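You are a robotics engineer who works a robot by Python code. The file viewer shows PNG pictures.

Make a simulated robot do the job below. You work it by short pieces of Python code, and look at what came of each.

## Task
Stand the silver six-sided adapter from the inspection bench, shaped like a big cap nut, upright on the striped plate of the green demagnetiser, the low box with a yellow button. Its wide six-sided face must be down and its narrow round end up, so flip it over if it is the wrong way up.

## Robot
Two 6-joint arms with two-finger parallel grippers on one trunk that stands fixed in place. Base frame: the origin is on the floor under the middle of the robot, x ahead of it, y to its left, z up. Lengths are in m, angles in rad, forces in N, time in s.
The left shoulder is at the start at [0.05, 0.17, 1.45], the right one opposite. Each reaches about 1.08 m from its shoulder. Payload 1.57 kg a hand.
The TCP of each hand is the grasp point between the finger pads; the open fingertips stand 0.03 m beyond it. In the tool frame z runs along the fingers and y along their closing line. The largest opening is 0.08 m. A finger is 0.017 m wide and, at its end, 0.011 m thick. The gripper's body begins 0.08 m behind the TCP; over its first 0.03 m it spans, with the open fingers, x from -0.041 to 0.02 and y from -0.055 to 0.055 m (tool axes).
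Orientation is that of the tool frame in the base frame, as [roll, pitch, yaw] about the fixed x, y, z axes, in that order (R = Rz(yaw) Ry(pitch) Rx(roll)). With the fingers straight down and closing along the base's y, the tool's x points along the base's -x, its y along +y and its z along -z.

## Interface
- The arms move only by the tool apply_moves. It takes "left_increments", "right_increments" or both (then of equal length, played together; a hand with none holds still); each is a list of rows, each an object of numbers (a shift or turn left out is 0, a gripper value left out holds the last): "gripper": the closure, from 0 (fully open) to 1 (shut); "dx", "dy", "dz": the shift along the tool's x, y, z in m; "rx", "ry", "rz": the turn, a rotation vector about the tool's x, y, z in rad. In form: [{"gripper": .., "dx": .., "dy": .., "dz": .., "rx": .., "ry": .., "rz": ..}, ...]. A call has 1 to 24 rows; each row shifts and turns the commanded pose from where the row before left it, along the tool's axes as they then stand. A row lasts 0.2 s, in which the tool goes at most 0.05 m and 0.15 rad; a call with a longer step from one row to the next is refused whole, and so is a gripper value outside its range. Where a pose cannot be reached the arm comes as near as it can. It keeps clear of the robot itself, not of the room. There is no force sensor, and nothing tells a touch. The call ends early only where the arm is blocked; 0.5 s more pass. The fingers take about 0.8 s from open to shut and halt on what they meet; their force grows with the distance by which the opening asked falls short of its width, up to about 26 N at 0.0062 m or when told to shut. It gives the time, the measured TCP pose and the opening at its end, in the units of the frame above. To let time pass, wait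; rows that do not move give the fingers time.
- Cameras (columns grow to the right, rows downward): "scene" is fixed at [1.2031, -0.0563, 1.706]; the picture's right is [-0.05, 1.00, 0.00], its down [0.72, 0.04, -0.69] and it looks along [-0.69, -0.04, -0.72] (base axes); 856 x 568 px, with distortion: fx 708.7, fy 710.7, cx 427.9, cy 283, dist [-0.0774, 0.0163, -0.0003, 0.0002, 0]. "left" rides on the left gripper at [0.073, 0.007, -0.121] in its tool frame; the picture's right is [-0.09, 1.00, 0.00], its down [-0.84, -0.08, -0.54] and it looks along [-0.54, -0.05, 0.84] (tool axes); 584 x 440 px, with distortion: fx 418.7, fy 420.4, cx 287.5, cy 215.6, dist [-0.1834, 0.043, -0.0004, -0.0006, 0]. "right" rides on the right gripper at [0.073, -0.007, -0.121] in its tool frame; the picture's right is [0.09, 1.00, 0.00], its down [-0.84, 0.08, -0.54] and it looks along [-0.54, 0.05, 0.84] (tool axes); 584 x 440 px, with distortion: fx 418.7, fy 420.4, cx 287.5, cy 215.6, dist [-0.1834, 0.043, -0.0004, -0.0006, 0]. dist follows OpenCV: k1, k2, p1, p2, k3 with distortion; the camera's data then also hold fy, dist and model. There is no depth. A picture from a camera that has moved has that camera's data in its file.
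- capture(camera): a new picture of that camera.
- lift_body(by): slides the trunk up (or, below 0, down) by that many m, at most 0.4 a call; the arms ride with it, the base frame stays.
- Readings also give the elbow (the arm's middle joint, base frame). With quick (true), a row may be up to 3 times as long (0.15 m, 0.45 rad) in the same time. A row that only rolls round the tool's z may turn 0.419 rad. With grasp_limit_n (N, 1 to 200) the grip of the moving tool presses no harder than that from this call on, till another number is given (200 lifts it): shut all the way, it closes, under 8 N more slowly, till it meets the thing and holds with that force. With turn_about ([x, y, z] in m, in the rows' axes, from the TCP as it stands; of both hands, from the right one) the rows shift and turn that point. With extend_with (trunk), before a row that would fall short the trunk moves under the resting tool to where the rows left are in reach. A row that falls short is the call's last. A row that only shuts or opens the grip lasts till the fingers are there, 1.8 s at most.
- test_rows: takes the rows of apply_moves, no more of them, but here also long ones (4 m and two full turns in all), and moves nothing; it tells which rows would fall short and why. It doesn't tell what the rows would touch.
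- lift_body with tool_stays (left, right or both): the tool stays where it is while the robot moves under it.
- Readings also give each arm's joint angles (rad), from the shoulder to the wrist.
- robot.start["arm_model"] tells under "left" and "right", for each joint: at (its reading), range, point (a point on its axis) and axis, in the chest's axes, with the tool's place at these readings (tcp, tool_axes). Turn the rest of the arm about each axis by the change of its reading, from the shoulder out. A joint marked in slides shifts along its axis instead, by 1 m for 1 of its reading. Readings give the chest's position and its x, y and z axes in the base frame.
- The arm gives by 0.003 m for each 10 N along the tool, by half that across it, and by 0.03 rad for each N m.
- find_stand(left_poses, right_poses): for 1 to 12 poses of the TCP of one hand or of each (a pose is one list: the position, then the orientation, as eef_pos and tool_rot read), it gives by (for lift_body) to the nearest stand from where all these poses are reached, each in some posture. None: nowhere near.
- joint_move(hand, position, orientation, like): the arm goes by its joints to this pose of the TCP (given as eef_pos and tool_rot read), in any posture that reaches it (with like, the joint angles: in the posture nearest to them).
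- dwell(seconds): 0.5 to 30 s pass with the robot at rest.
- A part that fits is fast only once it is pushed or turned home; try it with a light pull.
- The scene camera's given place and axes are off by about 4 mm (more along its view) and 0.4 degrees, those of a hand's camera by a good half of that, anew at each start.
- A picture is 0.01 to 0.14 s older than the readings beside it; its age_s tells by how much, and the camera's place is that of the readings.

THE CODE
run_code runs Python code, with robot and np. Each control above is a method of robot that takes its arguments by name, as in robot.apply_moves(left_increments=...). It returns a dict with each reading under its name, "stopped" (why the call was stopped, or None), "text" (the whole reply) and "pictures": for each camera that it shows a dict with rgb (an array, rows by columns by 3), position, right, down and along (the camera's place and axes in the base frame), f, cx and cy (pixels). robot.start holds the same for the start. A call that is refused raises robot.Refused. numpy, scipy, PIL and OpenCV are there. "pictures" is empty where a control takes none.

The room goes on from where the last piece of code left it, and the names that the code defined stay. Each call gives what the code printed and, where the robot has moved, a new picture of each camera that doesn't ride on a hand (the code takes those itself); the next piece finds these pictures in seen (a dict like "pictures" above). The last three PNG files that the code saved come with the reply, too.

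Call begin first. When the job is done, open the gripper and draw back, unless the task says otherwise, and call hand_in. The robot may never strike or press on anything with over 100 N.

Request:
begin()

```text
The code runs in /workdir/runs/start0.
t: 0.0
left_eef_pos: [0.7934, 0.1698, 1.2295]
left_tool_rot: [-3.141, -0.001, -3.141]
left_finger_gap: 0.08
left_joint angles: [0.0, 0.0, 0.15, 0.192, 0.0, -1.571, 0.0]
left_elbow: [0.6896, 0.1695, 1.4515]
right_eef_pos: [0.4906, -0.437, 1.2278]
right_tool_rot: [3.141, -0.001, -3.141]
right_finger_gap: 0.0801
right_joint angles: [0.546, 0.0, 0.065, 0.049, 0.0, -1.571, -0.546]
right_elbow: [0.402, -0.3835, 1.45]
trunk travel left (down, up): [-0.955, 0.015]
chest position: [0.0027, -0.0004, 1.4483]
chest axes: [[1.0, 0.0002, -0.0013], [-0.0002, 1.0, 0.0004], [0.0013, -0.0004, 1.0]]
at 0 s; pictures: scene
```

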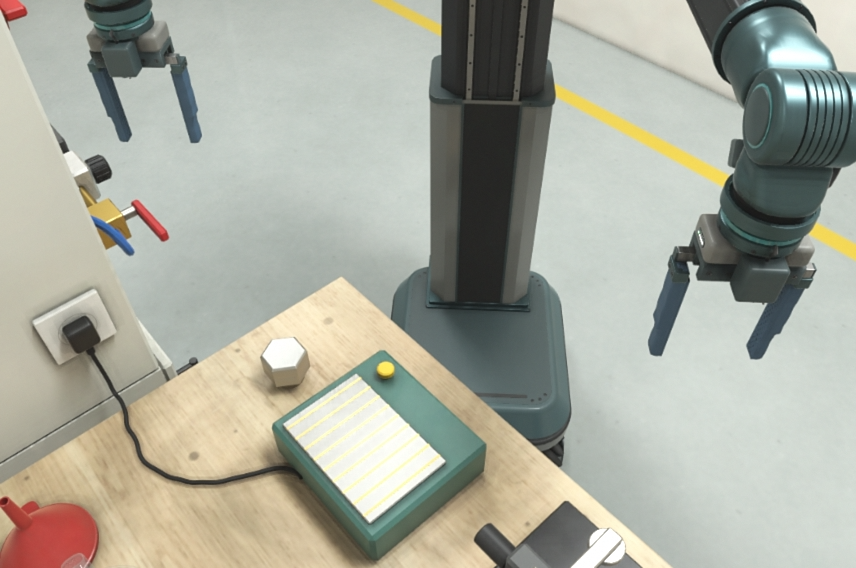

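```python
import json, cv2
from PIL import Image
for k,v in robot.start.items():
    if k not in ('pictures','text'): print(k, v)
pics={}
for c in ['scene','left','right']:
    r=robot.capture(camera=c)
    p=r['pictures'][c]; pics[c]=p
    print(c,{k:v for k,v in p.items() if k!='rgb'})
im=Image.fromarray(pics['scene']['rgb'])
im.crop((230,310,510,568)).resize((1120,1032),Image.BICUBIC).save('s.png')
Image.fromarray(pics['left']['rgb']).save('l.png')
Image.fromarray(pics['right']['rgb']).save('r.png')
```

```text
stopped None
t 0.0
left_eef_pos [0.7934, 0.1698, 1.2295]
left_tool_rot [-3.141, -0.001, -3.141]
left_finger_gap 0.08
left_joint angles [0.0, 0.0, 0.15, 0.192, 0.0, -1.571, 0.0]
left_elbow [0.6896, 0.1695, 1.4515]
right_eef_pos [0.4906, -0.437, 1.2278]
right_tool_rot [3.141, -0.001, -3.141]
right_finger_gap 0.0801
right_joint angles [0.546, 0.0, 0.065, 0.049, 0.0, -1.571, -0.546]
right_elbow [0.402, -0.3835, 1.45]
trunk travel left (down, up) [-0.955, 0.015]
chest position [0.0027, -0.0004, 1.4483]
chest axes [[1.0, 0.0002, -0.0013], [-0.0002, 1.0, 0.0004], [0.0013, -0.0004, 1.0]]
arm_model {'left': {'at': [0.0, 0.0, 0.14975, 0.19234, 0.0, -1.57045, 0.0], 'range': [[-1.8675, 1.8675], [0.0, 0.0], [0.0, 0.24435], [0.0, 0.24435], [-2.86234, 2.86234], [-2.00713, 2.00713], [-3.00197, 3.00197]], 'point': [[0.0482, 0.1705, -0.1093], [0.0481, 0.1706, 0.0007], [0.4778, 0.1706, 0.0013], [0.6901, 0.1706, 0.0016], [0.6901, 0.1706, 0.0016], [0.7901, 0.1706, 0.0017], [0.7902, 0.1706, -0.0633]], 'axis': [[-0.0013, 0.0004, 1.0], [0.0, 0.0, 0.0], [1.0, 0.0, 0.0014], [1.0, 0.0, 0.0014], [-1.0, 0.0, -0.0014], [0.0, -1.0, 0.0004], [-0.0016, 0.0004, 1.0]], 'slides': [False, False, True, True, False, False, False], 'tcp': [0.7905, 0.1705, -0.2183], 'tool_axes': [[-1.0, 0.0, -0.0016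], [0.0, 1.0, -0.0004], [0.0016, -0.0004, -1.0]]}, 'right': {'at': [0.54594, 0.00017, 0.06475, 0.04817, 0.00017, -1.57062, -0.54629], 'range': [[-1.8675, 1.8675], [0.0, 0.0], [0.0, 0.24435], [0.0, 0.24435], [-2.86234, 2.86234], [-2.00713, 2.00713], [-3.00197, 3.00197]], 'point': [[0.0482, -0.1695, -0.1091], [0.0481, -0.1694, 0.0009], [0.3426, -0.3484, 0.0013], [0.4009, -0.3838, 0.0014], [0.4009, -0.3838, 0.0014], [0.4863, -0.4357, 0.0016], [0.4864, -0.4358, -0.0634]], 'axis': [[0.0013, -0.0004, -1.0], [0.0, 0.0, 0.0], [0.8546, -0.5193, 0.0014], [0.8546, -0.5193, 0.0014], [0.8546, -0.5193, 0.0014], [-0.5193, -0.8546, -0.0005], [0.0016, -0.0004, -1.0]], 'slides': [False, False, True, True, False, False, False], 'tcp': [0.4867, -0.4358, -0.2184], 'tool_axes': [[-1.0, -0.0002, -0.0016], [-0.0002, 1.0, -0.0004], [0.0016, -0.0004, -1.0]]}}
scene {'position': array([ 1.2031, -0.0563,  1.706 ]), 'right': array([-0.0534,  0.9986,  0.    ]), 'down': array([ 0.7205,  0.0385, -0.6924]), 'along': array([-0.6914, -0.037 , -0.7215]), 'f': 708.7, 'cx': 427.9, 'cy': 283.0, 'fy': 710.7, 'dist': array([-0.0774,  0.0163, -0.0003,  0.0002,  0.    ]), 'model': 'radial', 'age_s': 0.118}
left {'position': array([0.7217, 0.1771, 1.3488]), 'right': array([0.0908, 0.9959, 0.0023]), 'down': array([ 0.8372, -0.0775,  0.5414]), 'along': array([ 0.5393, -0.0473, -0.8408]), 'f': 418.7, 'cx': 287.5, 'cy': 215.6, 'fy': 420.4, 'dist': array([-0.1834,  0.043 , -0.0004, -0.0006,  0.    ]), 'model': 'radial', 'age_s': 0.109}
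right {'position': array([ 0.4179, -0.4429,  1.3504]), 'right': array([-0.0932,  0.9956,  0.0016]), 'down': array([0.8369, 0.0775, 0.5419]), 'along': array([ 0.5395,  0.0517, -0.8404]), 'f': 418.7, 'cx': 287.5, 'cy': 215.6, 'fy': 420.4, 'dist': array([-0.1834,  0.043 , -0.0004, -0.0006,  0.    ]), 'model': 'radial', 'age_s': 0.121}
at 0 s; pictures: s.png, l.png, r.png
```

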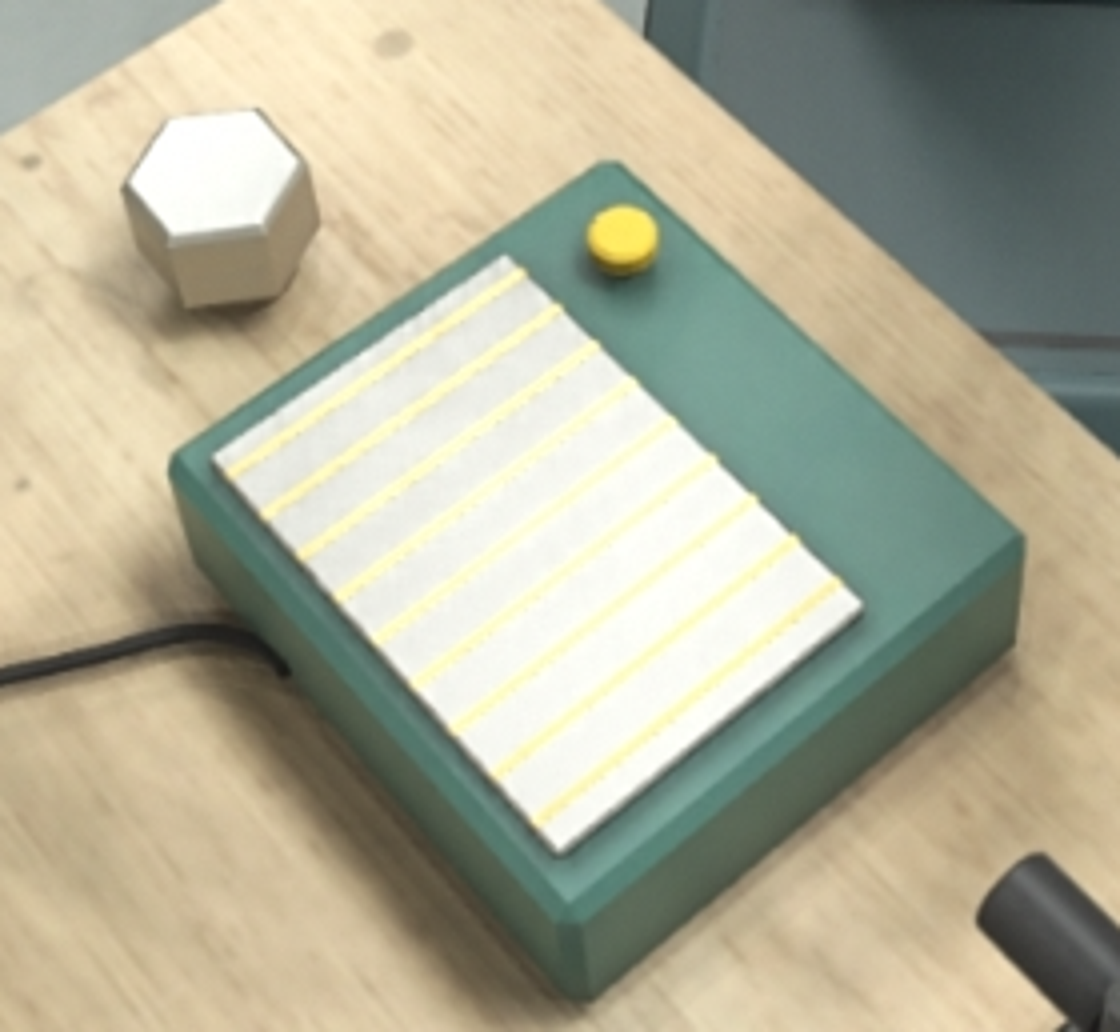

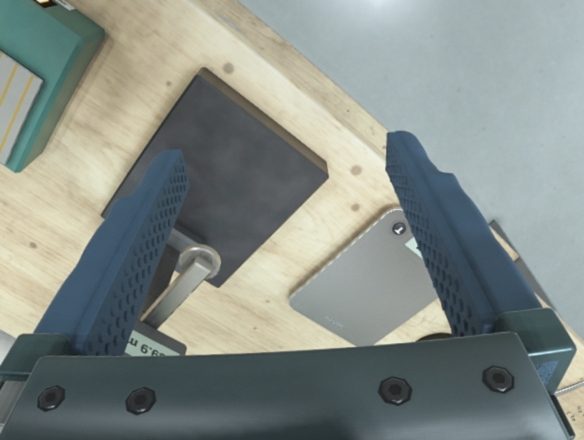

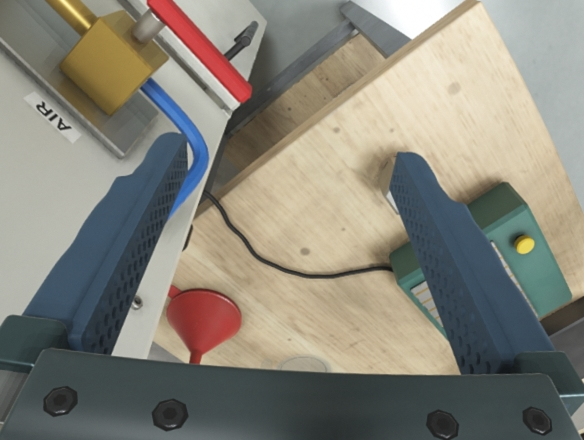

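```python
from scipy.spatial.transform import Rotation as Rot
np.set_printoptions(precision=4,suppress=True)
def Kd(p): return np.array([[p['f'],0,p['cx']],[0,p['fy'],p['cy']],[0,0,1.]]), np.array(p['dist'],float)
def Rc(p): return np.array([p['right'],p['down'],p['along']]).T
def ray(p,uv):
    K,d=Kd(p)
    xy=cv2.undistortPointsIter(np.array([[uv]],float),K,d,None,None,(3,100,1e-9))[0,0]
    v=Rc(p)@np.array([xy[0],xy[1],1]); return np.array(p['position']),v/np.linalg.norm(v)
def proj(p,X):
    K,d=Kd(p); X=np.atleast_2d(np.array(X,float))
    Xc=(X-p['position'])@Rc(p)
    return cv2.projectPoints(Xc,np.zeros(3),np.zeros(3),K,d)[0][:,0]
def onz(p,uv,z):
    o,v=ray(p,uv); return o+v*(z-o[2])/v[2]
def tri(*obs):
    A=np.zeros((3,3));b=np.zeros(3);rs=[ray(p,uv) for p,uv in obs]
    for o,v in rs:
        M=np.eye(3)-np.outer(v,v);A+=M;b+=M@o
    X=np.linalg.solve(A,b)
    return X,[round(float(np.linalg.norm(np.cross(X-o,v))),4) for o,v in rs]
S,L,R=pics['scene'],pics['left'],pics['right']
print('button',tri((S,(386,369)),(R,(524,244))))
print('knot',tri((S,(328,321)),(R,(454,88))))
print('knot2',tri((S,(194,456)),(R,(305,251))))
print('corner',tri((S,(341,277)),(R,(479,-2))))
print('valve handle tip',tri((S,(165,237)),(R,(245,95))))
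print('funnel tip',tri((S,(4,500)),(R,(196,362))))
print('plate corner',tri((S,(445,461)),(L,(43,81))))
print('plate corner2',tri((S,(370,522)),(L,(5,165))))
def save(p,name,box=None,s=2):
    im=Image.fromarray(p['rgb'])
    if box: im=im.crop(box)
    im.resize((int(im.width*s),int(im.height*s)),Image.BICUBIC).save(name)
save(S,'s.png',(0,0,300,400),3)
save(R,'r.png')
```

```text
button (array([ 0.6661, -0.1399,  0.9841]), [0.0021, 0.0021])
knot (array([ 0.5206, -0.2446,  0.9017]), [0.0022, 0.0022])
knot2 (array([ 0.7578, -0.3842,  0.9031]), [0.0027, 0.0027])
corner (array([ 0.4229, -0.239 ,  0.8958]), [0.0024, 0.0024])
valve handle tip (array([ 0.5077, -0.4614,  1.0509]), [0.0039, 0.0039])
funnel tip (array([ 0.8829, -0.5268,  1.0063]), [0.0069, 0.0069])
plate corner (array([ 0.789 , -0.0582,  0.9793]), [0.0008, 0.0008])
plate corner2 (array([ 0.8676, -0.1366,  0.9794]), [0.0007, 0.0007])
at 0 s; pictures: s.png, r.png
```

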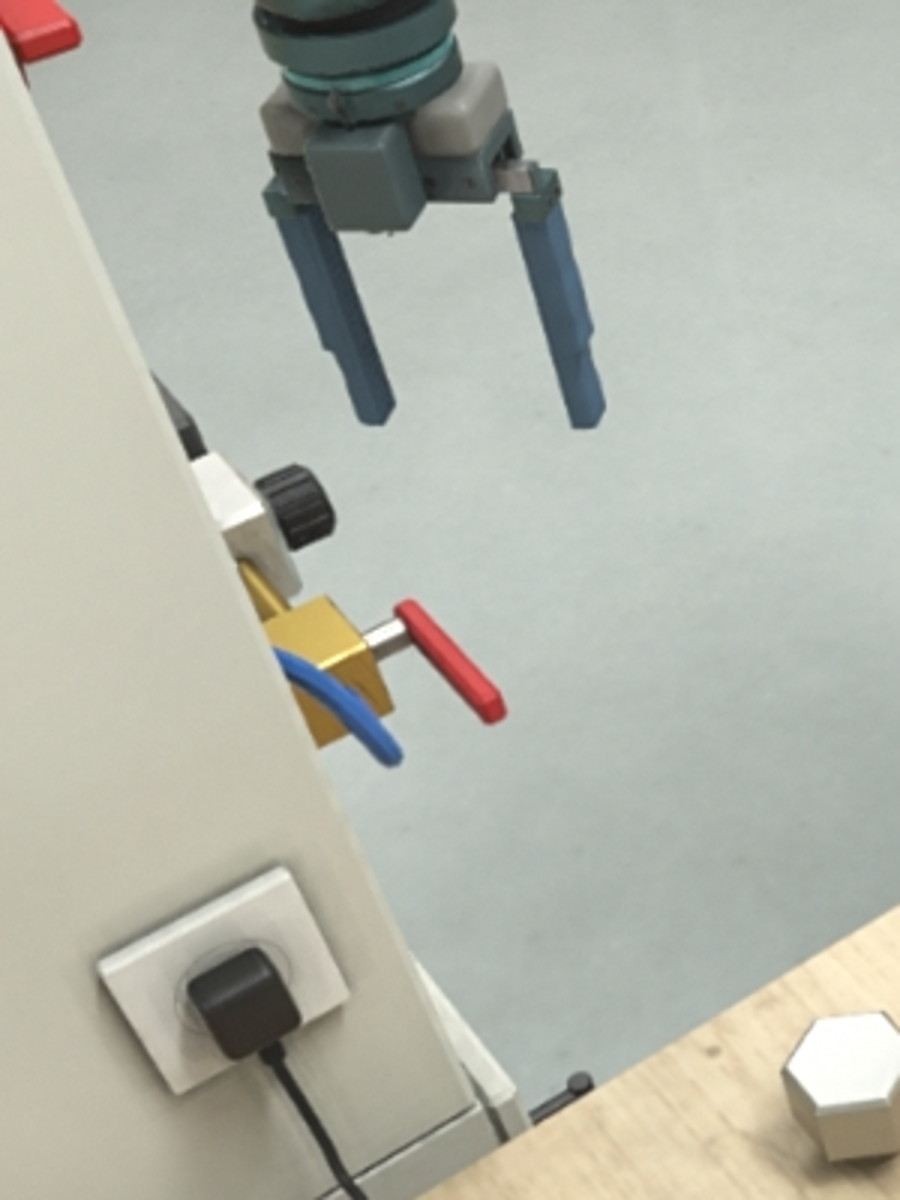

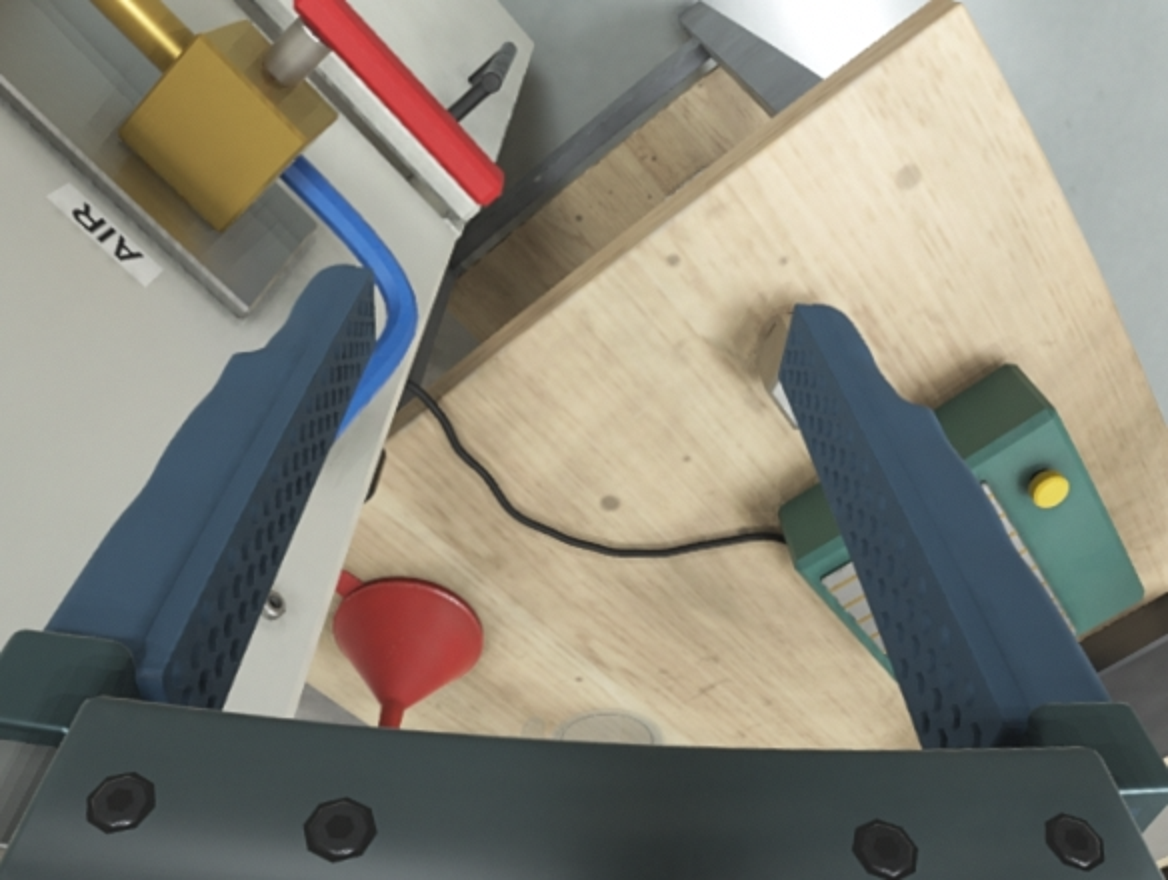

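```python
state=dict(robot.start)
def upd(r):
    for k,v in r.items():
        if k not in('pictures',): state[k]=v
    return r
def pose(h): return np.array(state[h+'_eef_pos'],float), Rot.from_euler('xyz',state[h+'_tool_rot']).as_matrix()
def mkrows(p0,R0,p1,R1,step=0.03,astep=0.1,n=None):
    p1=np.array(p1,float)
    rv=Rot.from_matrix(R0.T@R1).as_rotvec()
    if n is None: n=max(1,int(np.ceil(np.linalg.norm(p1-p0)/step)),int(np.ceil(np.linalg.norm(rv)/astep)))
    rows=[];Rk=R0.copy();dp=(p1-p0)/n;dR=Rot.from_rotvec(rv/n).as_matrix()
    for i in range(n):
        d=Rk.T@dp
        rows.append(dict(dx=float(d[0]),dy=float(d[1]),dz=float(d[2]),rx=float(rv[0]/n),ry=float(rv[1]/n),rz=float(rv[2]/n)))
        Rk=Rk@dR
    return rows
def show(h):
    print(h,'pos',state[h+'_eef_pos'],'rot',state[h+'_tool_rot'],'gap',state[h+'_finger_gap'],'q',state[h+'_joint angles'],'chest',state['chest position'],'t',state['t'])
def goto(h,p1,R1=None,step=0.03,astep=0.1,test=False,**kw):
    p0,R0=pose(h)
    if R1 is None:R1=R0
    rows=mkrows(p0,R0,p1,R1,step,astep)
    if test:
        rows=mkrows(p0,R0,p1,R1,n=min(24,len(rows)))
        r=robot.test_rows(**{h+'_increments':rows});print(r['text']);return r
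    for i in range(0,len(rows),24):
        r=upd(robot.apply_moves(**{h+'_increments':rows[i:i+24]},**kw))
        if r['stopped']: print('STOPPED',r['stopped']);print(r['text']);break
    show(h);return r
def cap(c):
    r=robot.capture(camera=c);return r['pictures'][c]
DOWN=np.diag([-1.,1,-1])
def Rz(a): return Rot.from_rotvec([0,0,a]).as_matrix()
hexS=[(171,119),(259,110),(303,166),(263,227),(170,236),(127,184)]
for z in (0.94,0.95,0.96,0.97):
    P=np.array([onz(S,(230+u/4,310+v/4),z) for u,v in hexS]);print(z,P.mean(0),np.linalg.norm(P-P.mean(0),axis=1))
goto('right',[0.53,-0.26,1.2],DOWN,test=True)
r=goto('right',[0.53,-0.26,1.2],DOWN)
print(r['text'])
R1=cap('right');save(R1,'r.png')
```

```text
0.94 [ 0.6128 -0.286   0.94  ] [0.0304 0.0302 0.03   0.03   0.0294 0.0303]
0.95 [ 0.6205 -0.283   0.95  ] [0.03   0.0298 0.0296 0.0296 0.029  0.0299]
0.96 [ 0.6282 -0.28    0.96  ] [0.0296 0.0294 0.0292 0.0292 0.0286 0.0295]
0.97 [ 0.6359 -0.277   0.97  ] [0.0292 0.029  0.0288 0.0289 0.0282 0.0291]
right hand would fall short: row 1, 2, 3, 4, 5, 6, 7 (row 1: the arm can't take that pose from this posture; short by 0.009 m and 0.0 rad; no clear posture reaches the last pose from here; with extend_with the robot looks for a place from which the rows are in reach)
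right pos [0.4919, -0.4282, 1.228] rot [3.141, -0.001, -3.141] gap 0.0801 q [0.529, 0.0, 0.063, 0.047, 0.0, -1.571, -0.529] chest [0.0028, -0.0004, 1.4483] t 0.8
t: 0.8
left_eef_pos: [0.7938, 0.1695, 1.2295]
left_tool_rot: [3.14, -0.001, -3.141]
left_finger_gap: 0.08
left_joint angles: [0.0, 0.0, 0.15, 0.192, 0.0, -1.571, 0.0]
left_elbow: [0.6947, 0.1725, 1.449]
right_eef_pos: [0.4919, -0.4282, 1.228]
right_tool_rot: [3.141, -0.001, -3.141]
right_finger_gap: 0.0801
right_joint angles: [0.529, 0.0, 0.063, 0.047, 0.0, -1.571, -0.529]
right_elbow: [0.4059, -0.3778, 1.4483]
right hand out of reach, approached as far as the arm can: row 1 (row 1: the arm can't take that pose from this posture; short by 0.018 m and 0.0 rad)
right joints allow a turn about the tool's z of: [3.491, -2.443]
trunk travel left (down, up): [-0.955, 0.015]
chest position: [0.0028, -0.0004, 1.4483]
chest axes: [[1.0, 0.0, -0.0013], [0.0, 1.0, 0.0004], [0.0013, -0.0004, 1.0]]
at 1 s; pictures: scene, r.png
```

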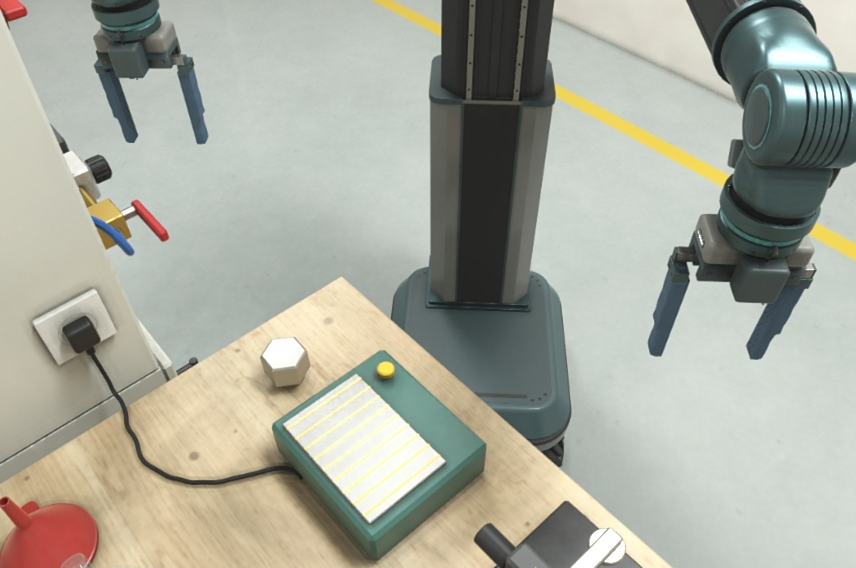

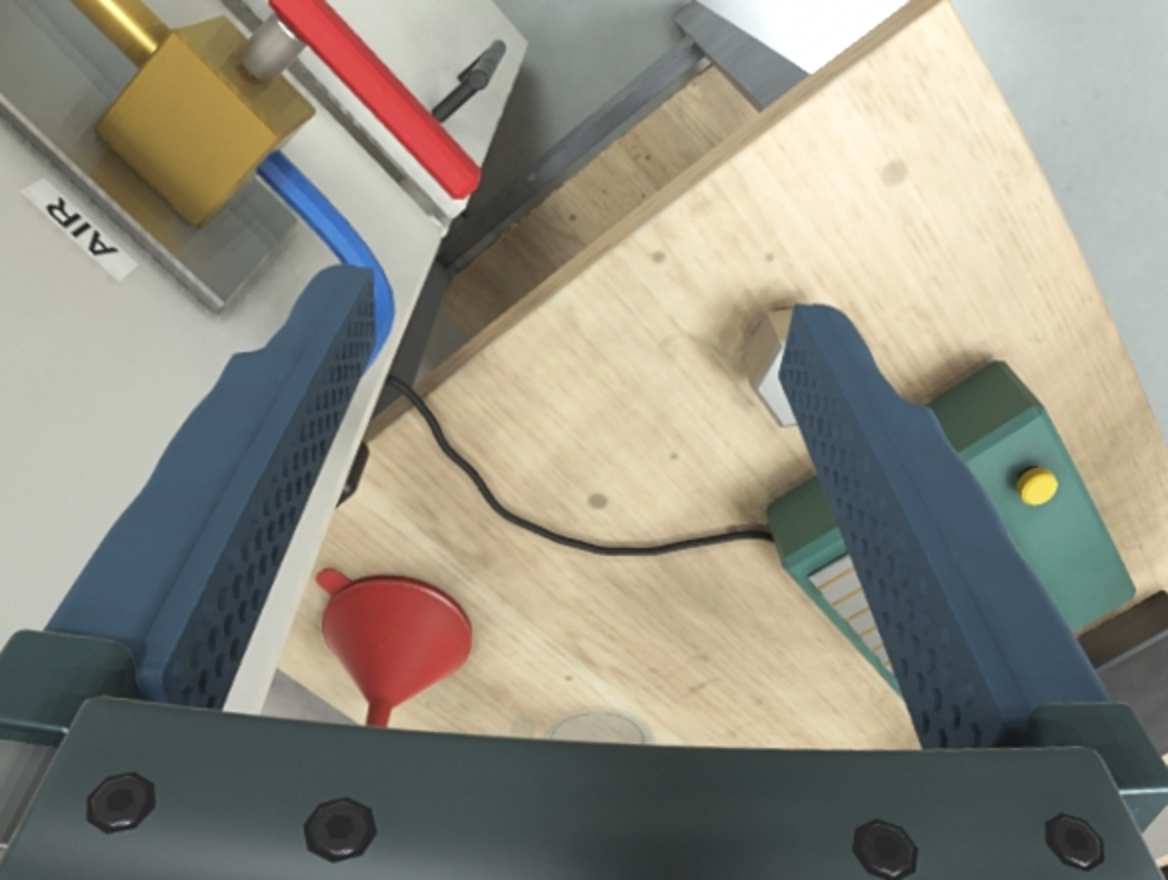

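```python
p,Rr=pose('right')
goto('right',[0.53,-0.26,p[2]],Rr,test=True)
goto('right',[0.53,-0.43,p[2]],Rr,test=True)
goto('right',p+[0,0,-0.02],Rr,test=True)
goto('right',p+[0,0,0.01],Rr,test=True)
print(robot.find_stand(right_poses=[[0.62,-0.28,0.95,np.pi,0,np.pi]])['text'])
```

```text
every row is in reach
every row is in reach
right hand would fall short: row 1 (row 1: the arm can't take that pose from this posture; short by 0.02 m and 0.0 rad; no clear posture reaches the last pose from here; with extend_with the robot looks for a place from which the rows are in reach)
right hand would fall short: row 1 (row 1: the arm can't take that pose from this posture; short by 0.01 m and 0.0 rad; no clear posture reaches the last pose from here; with extend_with the robot looks for a place from which the rows are in reach)
by: None
at 1 s; pictures: scene
```

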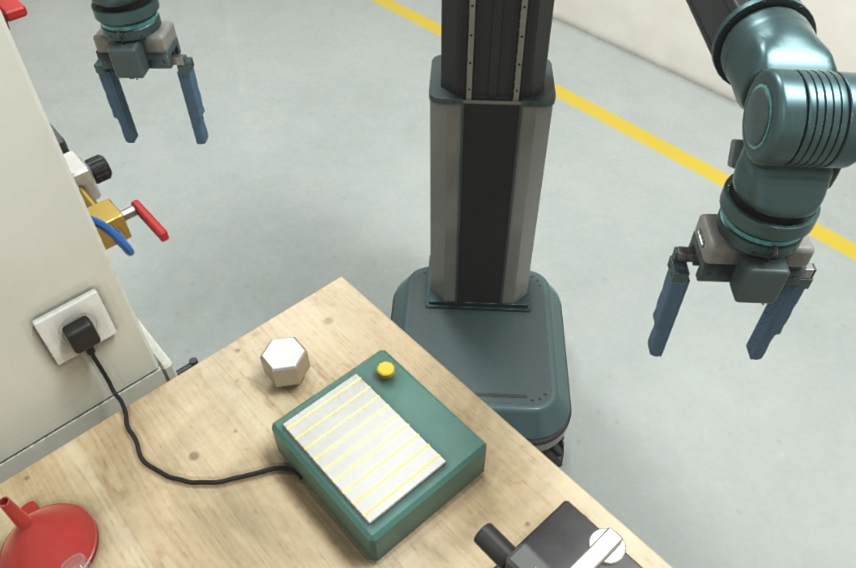

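```python
AM=robot.start['arm_model']
def fk_chest(h,q):
    m=AM[h];T=np.eye(4)
    for i in range(7):
        a=np.array(m['axis'][i],float);n=np.linalg.norm(a)
        if n<1e-6: continue
        a/=n;d=q[i]-m['at'][i];M=np.eye(4)
        if m['slides'][i]: M[:3,3]=a*d
        else:
            Q=Rot.from_rotvec(a*d).as_matrix();pt=np.array(m['point'][i]);M[:3,:3]=Q;M[:3,3]=pt-Q@pt
        T=T@M
    A=Rot.from_matrix(np.array(m['tool_axes']).T).as_matrix()
    return T[:3,:3]@np.array(m['tcp'])+T[:3,3],T[:3,:3]@A
def fk(h,q):
    p,A=fk_chest(h,q);C=Rot.from_matrix(np.array(state['chest axes']).T).as_matrix()
    return np.array(state['chest position'])+C@p,C@A
for h in('left','right'):
    print(fk(h,state[h+'_joint angles']),pose(h))
p,Rr=pose('right')
r=goto('right',[0.55,-0.28,p[2]],DOWN)
print(r['text'])
R2=cap('right');save(R2,'r.png')
```

```text
(array([0.7928, 0.1702, 1.229 ]), array([[-1.    ,  0.    , -0.0003],
       [ 0.    ,  1.    , -0.    ],
       [ 0.0003, -0.    , -1.    ]])) (array([0.7938, 0.1695, 1.2295]), array([[-1.    , -0.0006, -0.001 ],
       [-0.0006,  1.    ,  0.0016],
       [ 0.001 ,  0.0016, -1.    ]]))
(array([ 0.4911, -0.4272,  1.2291]), array([[-1.    ,  0.0002, -0.0001],
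       [ 0.0002,  1.    ,  0.0001],
       [ 0.0001,  0.0001, -1.    ]])) (array([ 0.4919, -0.4282,  1.228 ]), array([[-1.    , -0.0006, -0.001 ],
       [-0.0006,  1.    ,  0.0006],
       [ 0.001 ,  0.0006, -1.    ]]))
right pos [0.5487, -0.2807, 1.228] rot [-3.141, -0.003, -3.141] gap 0.0801 q [0.218, 0.0, 0.063, 0.047, -0.003, -1.573, -0.218] chest [0.0014, 0.0003, 1.4479] t 2.4
t: 2.4
left_eef_pos: [0.7939, 0.17, 1.2293]
left_tool_rot: [-3.141, -0.001, -3.141]
left_finger_gap: 0.08
left_joint angles: [0.0, 0.0, 0.15, 0.192, 0.0, -1.571, 0.0]
left_elbow: [0.6924, 0.1684, 1.4485]
right_eef_pos: [0.5487, -0.2807, 1.228]
right_tool_rot: [-3.141, -0.003, -3.141]
right_finger_gap: 0.0801
right_joint angles: [0.218, 0.0, 0.063, 0.047, -0.003, -1.573, -0.218]
right_elbow: [0.4486, -0.257, 1.449]
right joints allow a turn about the tool's z of: [3.142, -2.793]
trunk travel left (down, up): [-0.955, 0.015]
chest position: [0.0014, 0.0003, 1.4479]
chest axes: [[1.0, -0.0001, -0.0015], [0.0001, 1.0, 0.0], [0.0015, 0.0, 1.0]]
at 2 s; pictures: scene, r.png
```

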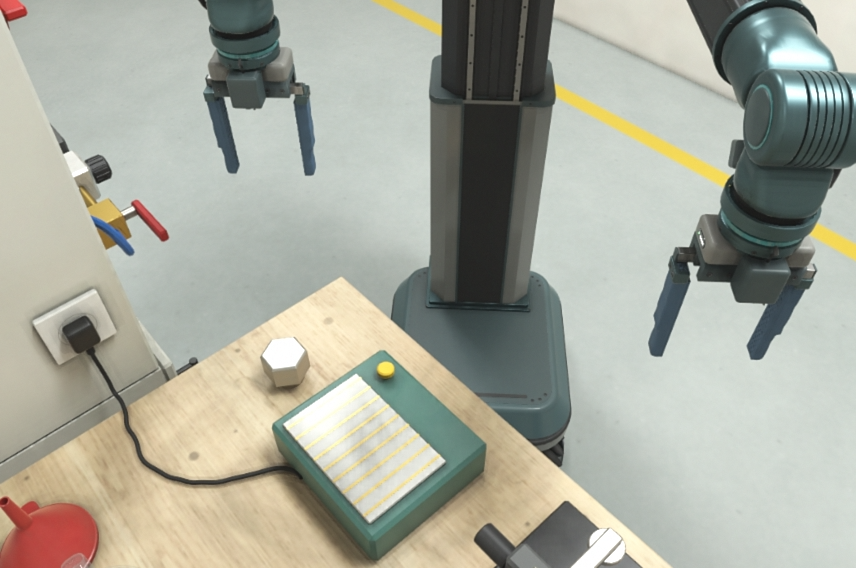

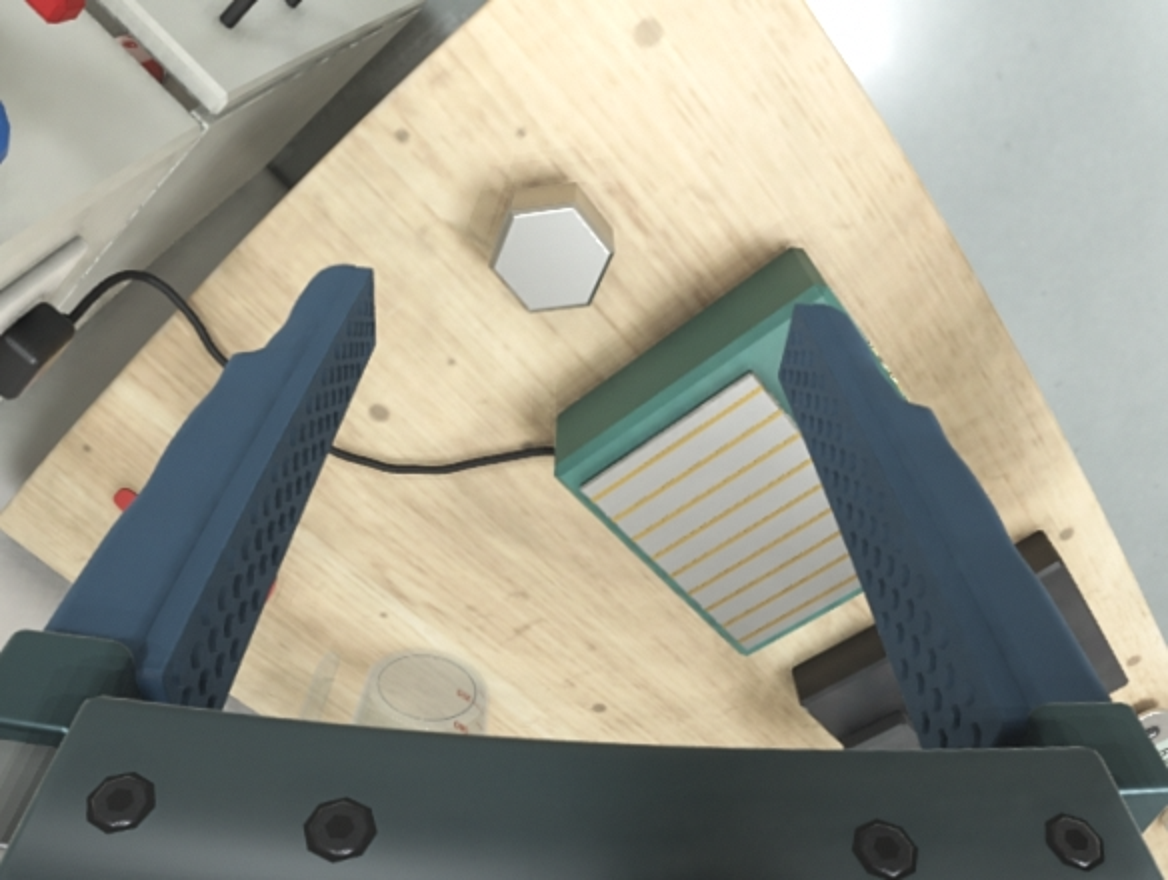

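```python
save(R2,'r.png',(225,70,335,175),9)
save(S,'s.png',(245,320,325,400),12)
hexR=[(515,211),(575,206),(611,255),(589,305),(530,310),(492,263)]
H=[]
for a,b in zip(hexS,hexR):
    X,e=tri((S,(230+a[0]/4-.375,310+a[1]/4-.375)),(R2,(b[0]/2-.25,b[1]/2-.25)));print(X,e);H.append(X)
H=np.array(H);print(H.mean(0))
for a,b in [((508,256),(752,372)),((213,459),(583,485)),((560,853),(748,652))]:
    print(tri((S,(230+a[0]/4-.375,310+a[1]/4-.375)),(R2,(b[0]/2-.25,b[1]/2-.25))))
print(tri((S,(328,321)),(R2,(324,16))),tri((S,(194,456)),(R2,(189.5,206))))
```

```text
[ 0.6047 -0.3028  0.9586] [0.002, 0.002]
[ 0.5994 -0.2738  0.9588] [0.0025, 0.0025]
[ 0.6226 -0.2542  0.9588] [0.0022, 0.0022]
[ 0.6497 -0.2625  0.9603] [0.002, 0.002]
[ 0.6551 -0.2922  0.9606] [0.0018, 0.0018]
[ 0.6325 -0.3124  0.9578] [0.0022, 0.0022]
[ 0.6273 -0.283   0.9592]
(array([ 0.6703, -0.1773,  0.9783]), [0.0019, 0.0019])
(array([ 0.7493, -0.2566,  0.9776]), [0.0013, 0.0013])
(array([ 0.8695, -0.1381,  0.9818]), [0.001, 0.001])
(array([ 0.5222, -0.2443,  0.9045]), [0.0022, 0.0022]) (array([ 0.7582, -0.3828,  0.9053]), [0.002, 0.002])
at 2 s; pictures: r.png, s.png
```

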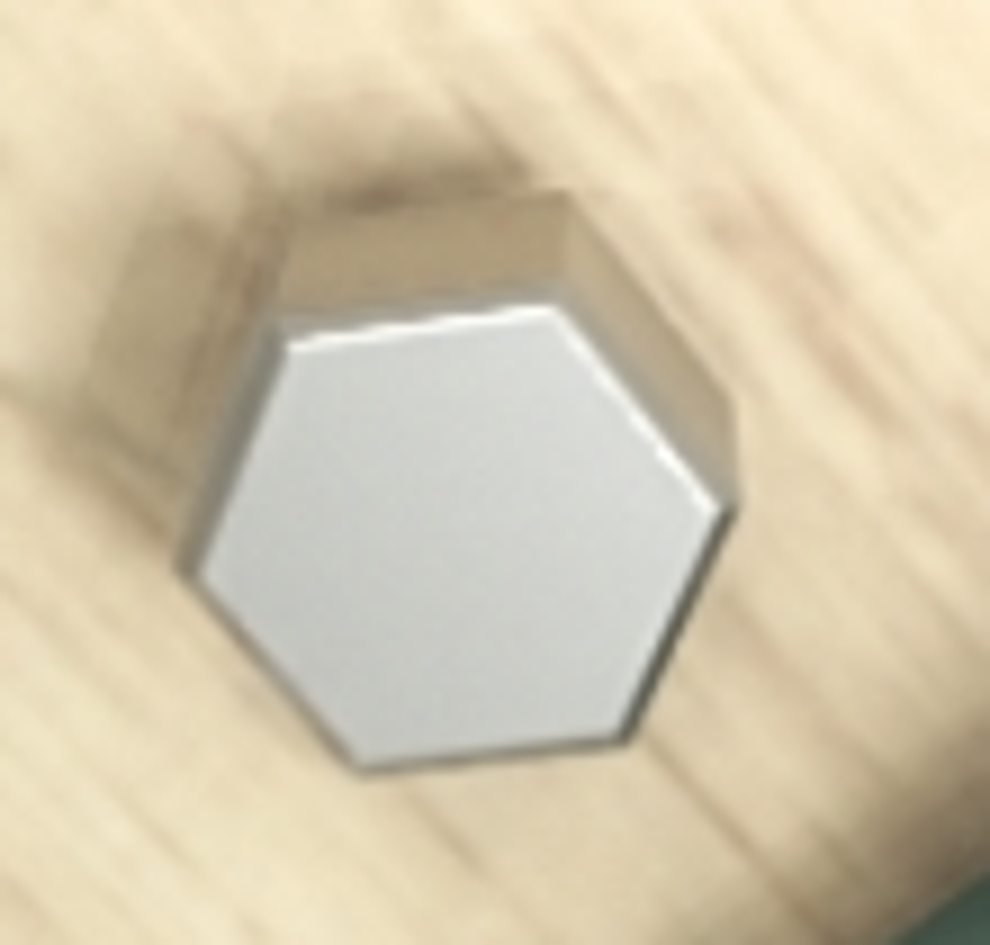

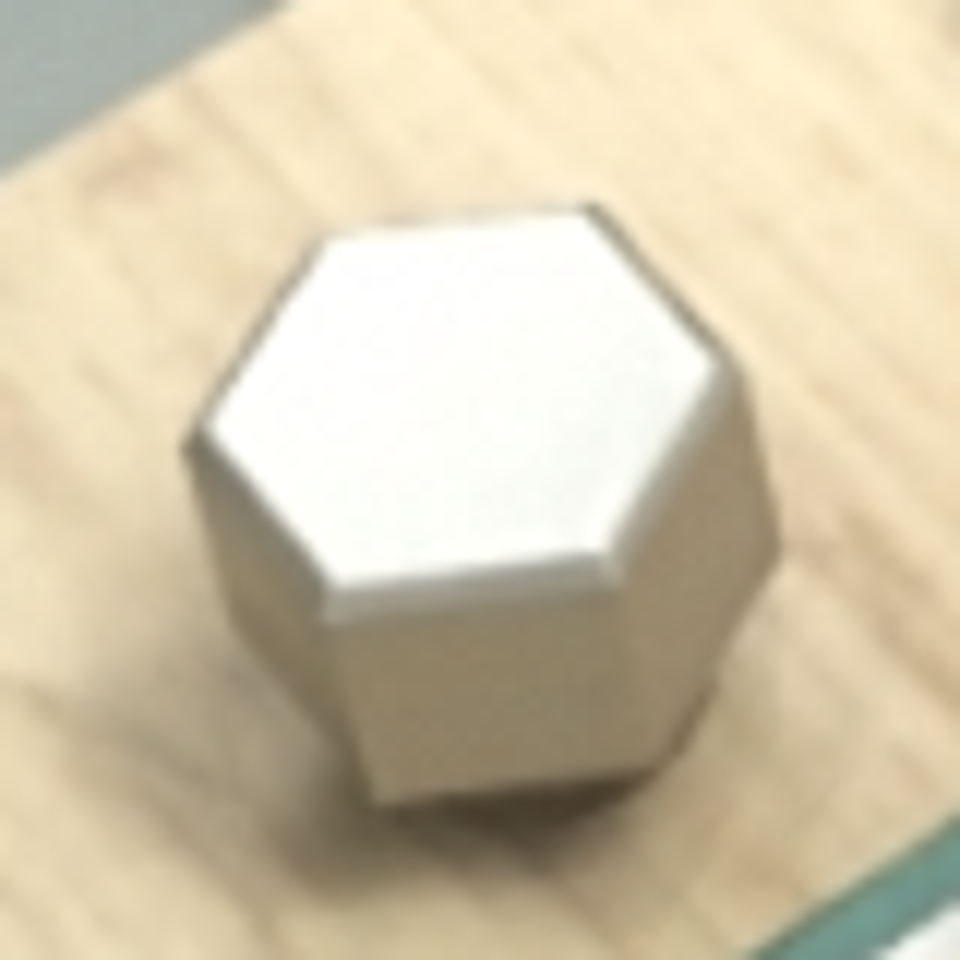

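```python
p,Rr=pose('left')
goto('left',[0.50,0.22,p[2]],DOWN)
p,Rr=pose('right')
RG=Rz(np.radians(-18.9))@DOWN
goto('right',[0.627,-0.283,p[2]],RG)
R3=cap('right');save(R3,'r.png')
L3=cap('left');save(L3,'l.png')
```

```text
left pos [0.4992, 0.2192, 1.2288] rot [-3.141, -0.001, -3.141] gap 0.08 q [0.108, 0.0, 0.005, 0.045, 0.0, -1.573, -0.108] chest [0.0021, 0.0001, 1.4488] t 5.5
right pos [0.6286, -0.2828, 1.228] rot [-3.14, -0.004, 2.813] gap 0.0801 q [0.192, 0.0, 0.101, 0.086, 0.0, -1.573, 0.138] chest [0.0023, -0.0, 1.4488] t 6.8
at 7 s; pictures: scene, r.png, l.png
```

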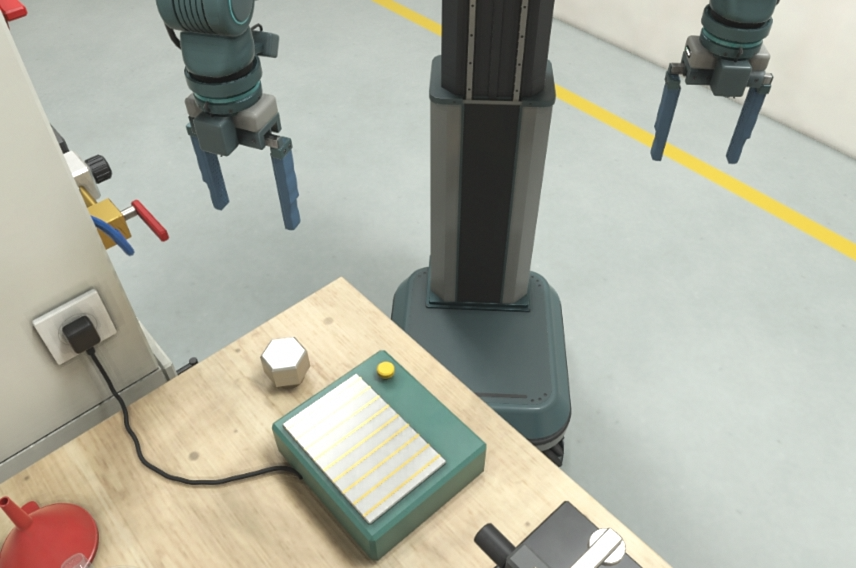

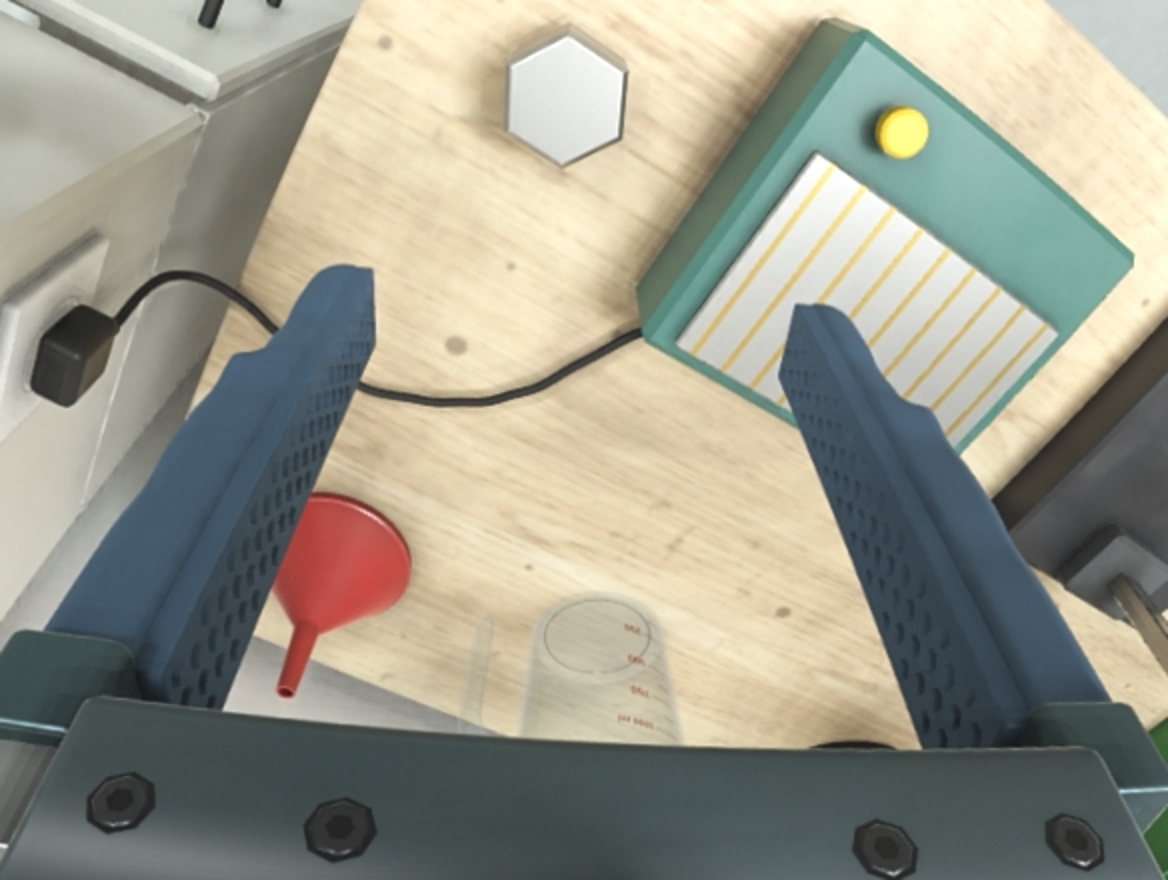

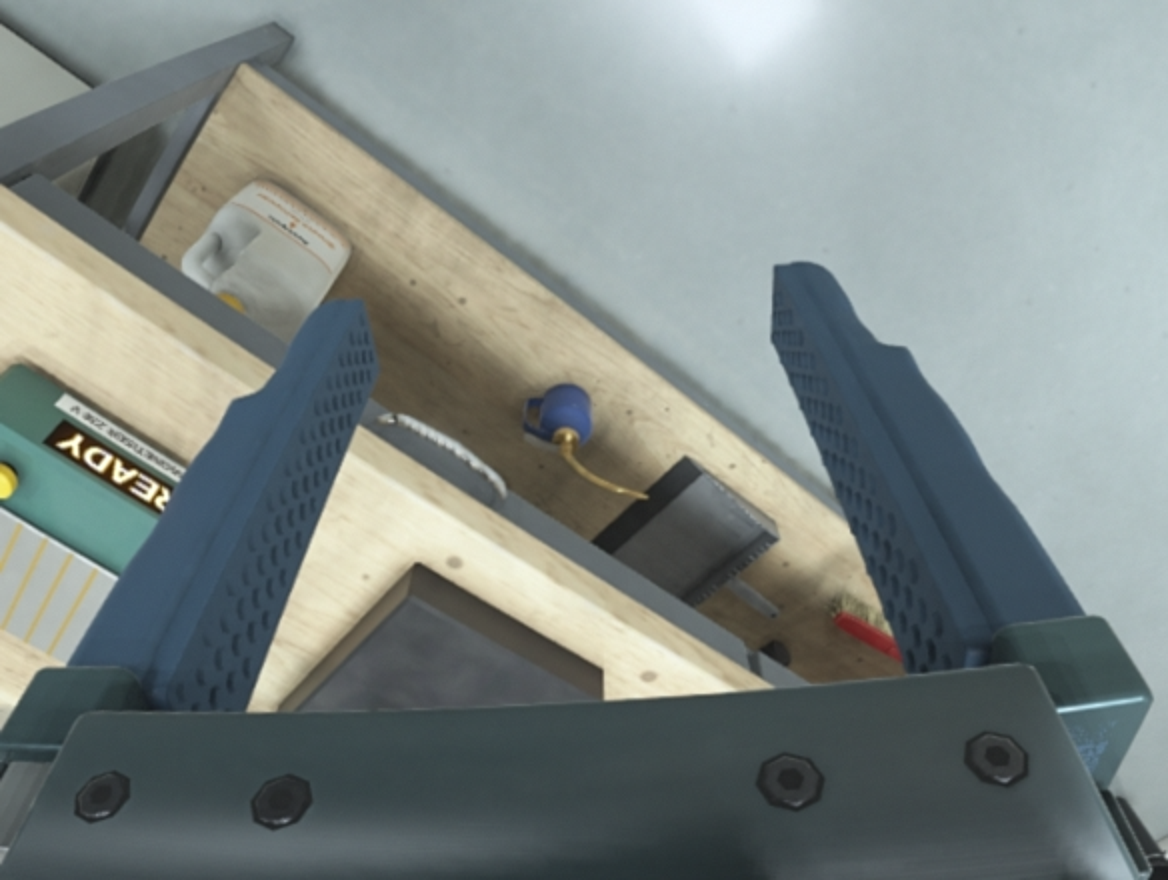

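```python
r=upd(robot.lift_body(by=-0.2));show('right');show('left')
R4=cap('right');save(R4,'r.png')
print(proj(R4,H))
save(R4,'r2.png',(200,90,380,270),6)
save(R3,'r3.png',(240,0,330,90),10)
```

```text
right pos [0.6268, -0.283, 1.0271] rot [3.141, -0.002, 2.814] gap 0.0801 q [0.192, 0.0, 0.101, 0.086, 0.0, -1.573, 0.134] chest [0.002, -0.0008, 1.2492] t 9.5
left pos [0.4984, 0.2187, 1.0275] rot [-3.141, -0.001, -3.141] gap 0.08 q [0.11, 0.0, 0.005, 0.045, 0.0, -1.573, -0.11] chest [0.002, -0.0008, 1.2492] t 9.5
[[234.8322  94.4213]
 [292.8509  68.7764]
 [344.3688 107.3655]
 [337.5083 162.9045]
 [282.4702 184.5198]
 [232.6736 151.4147]]
at 10 s; pictures: scene, r.png, r2.png, r3.png
```

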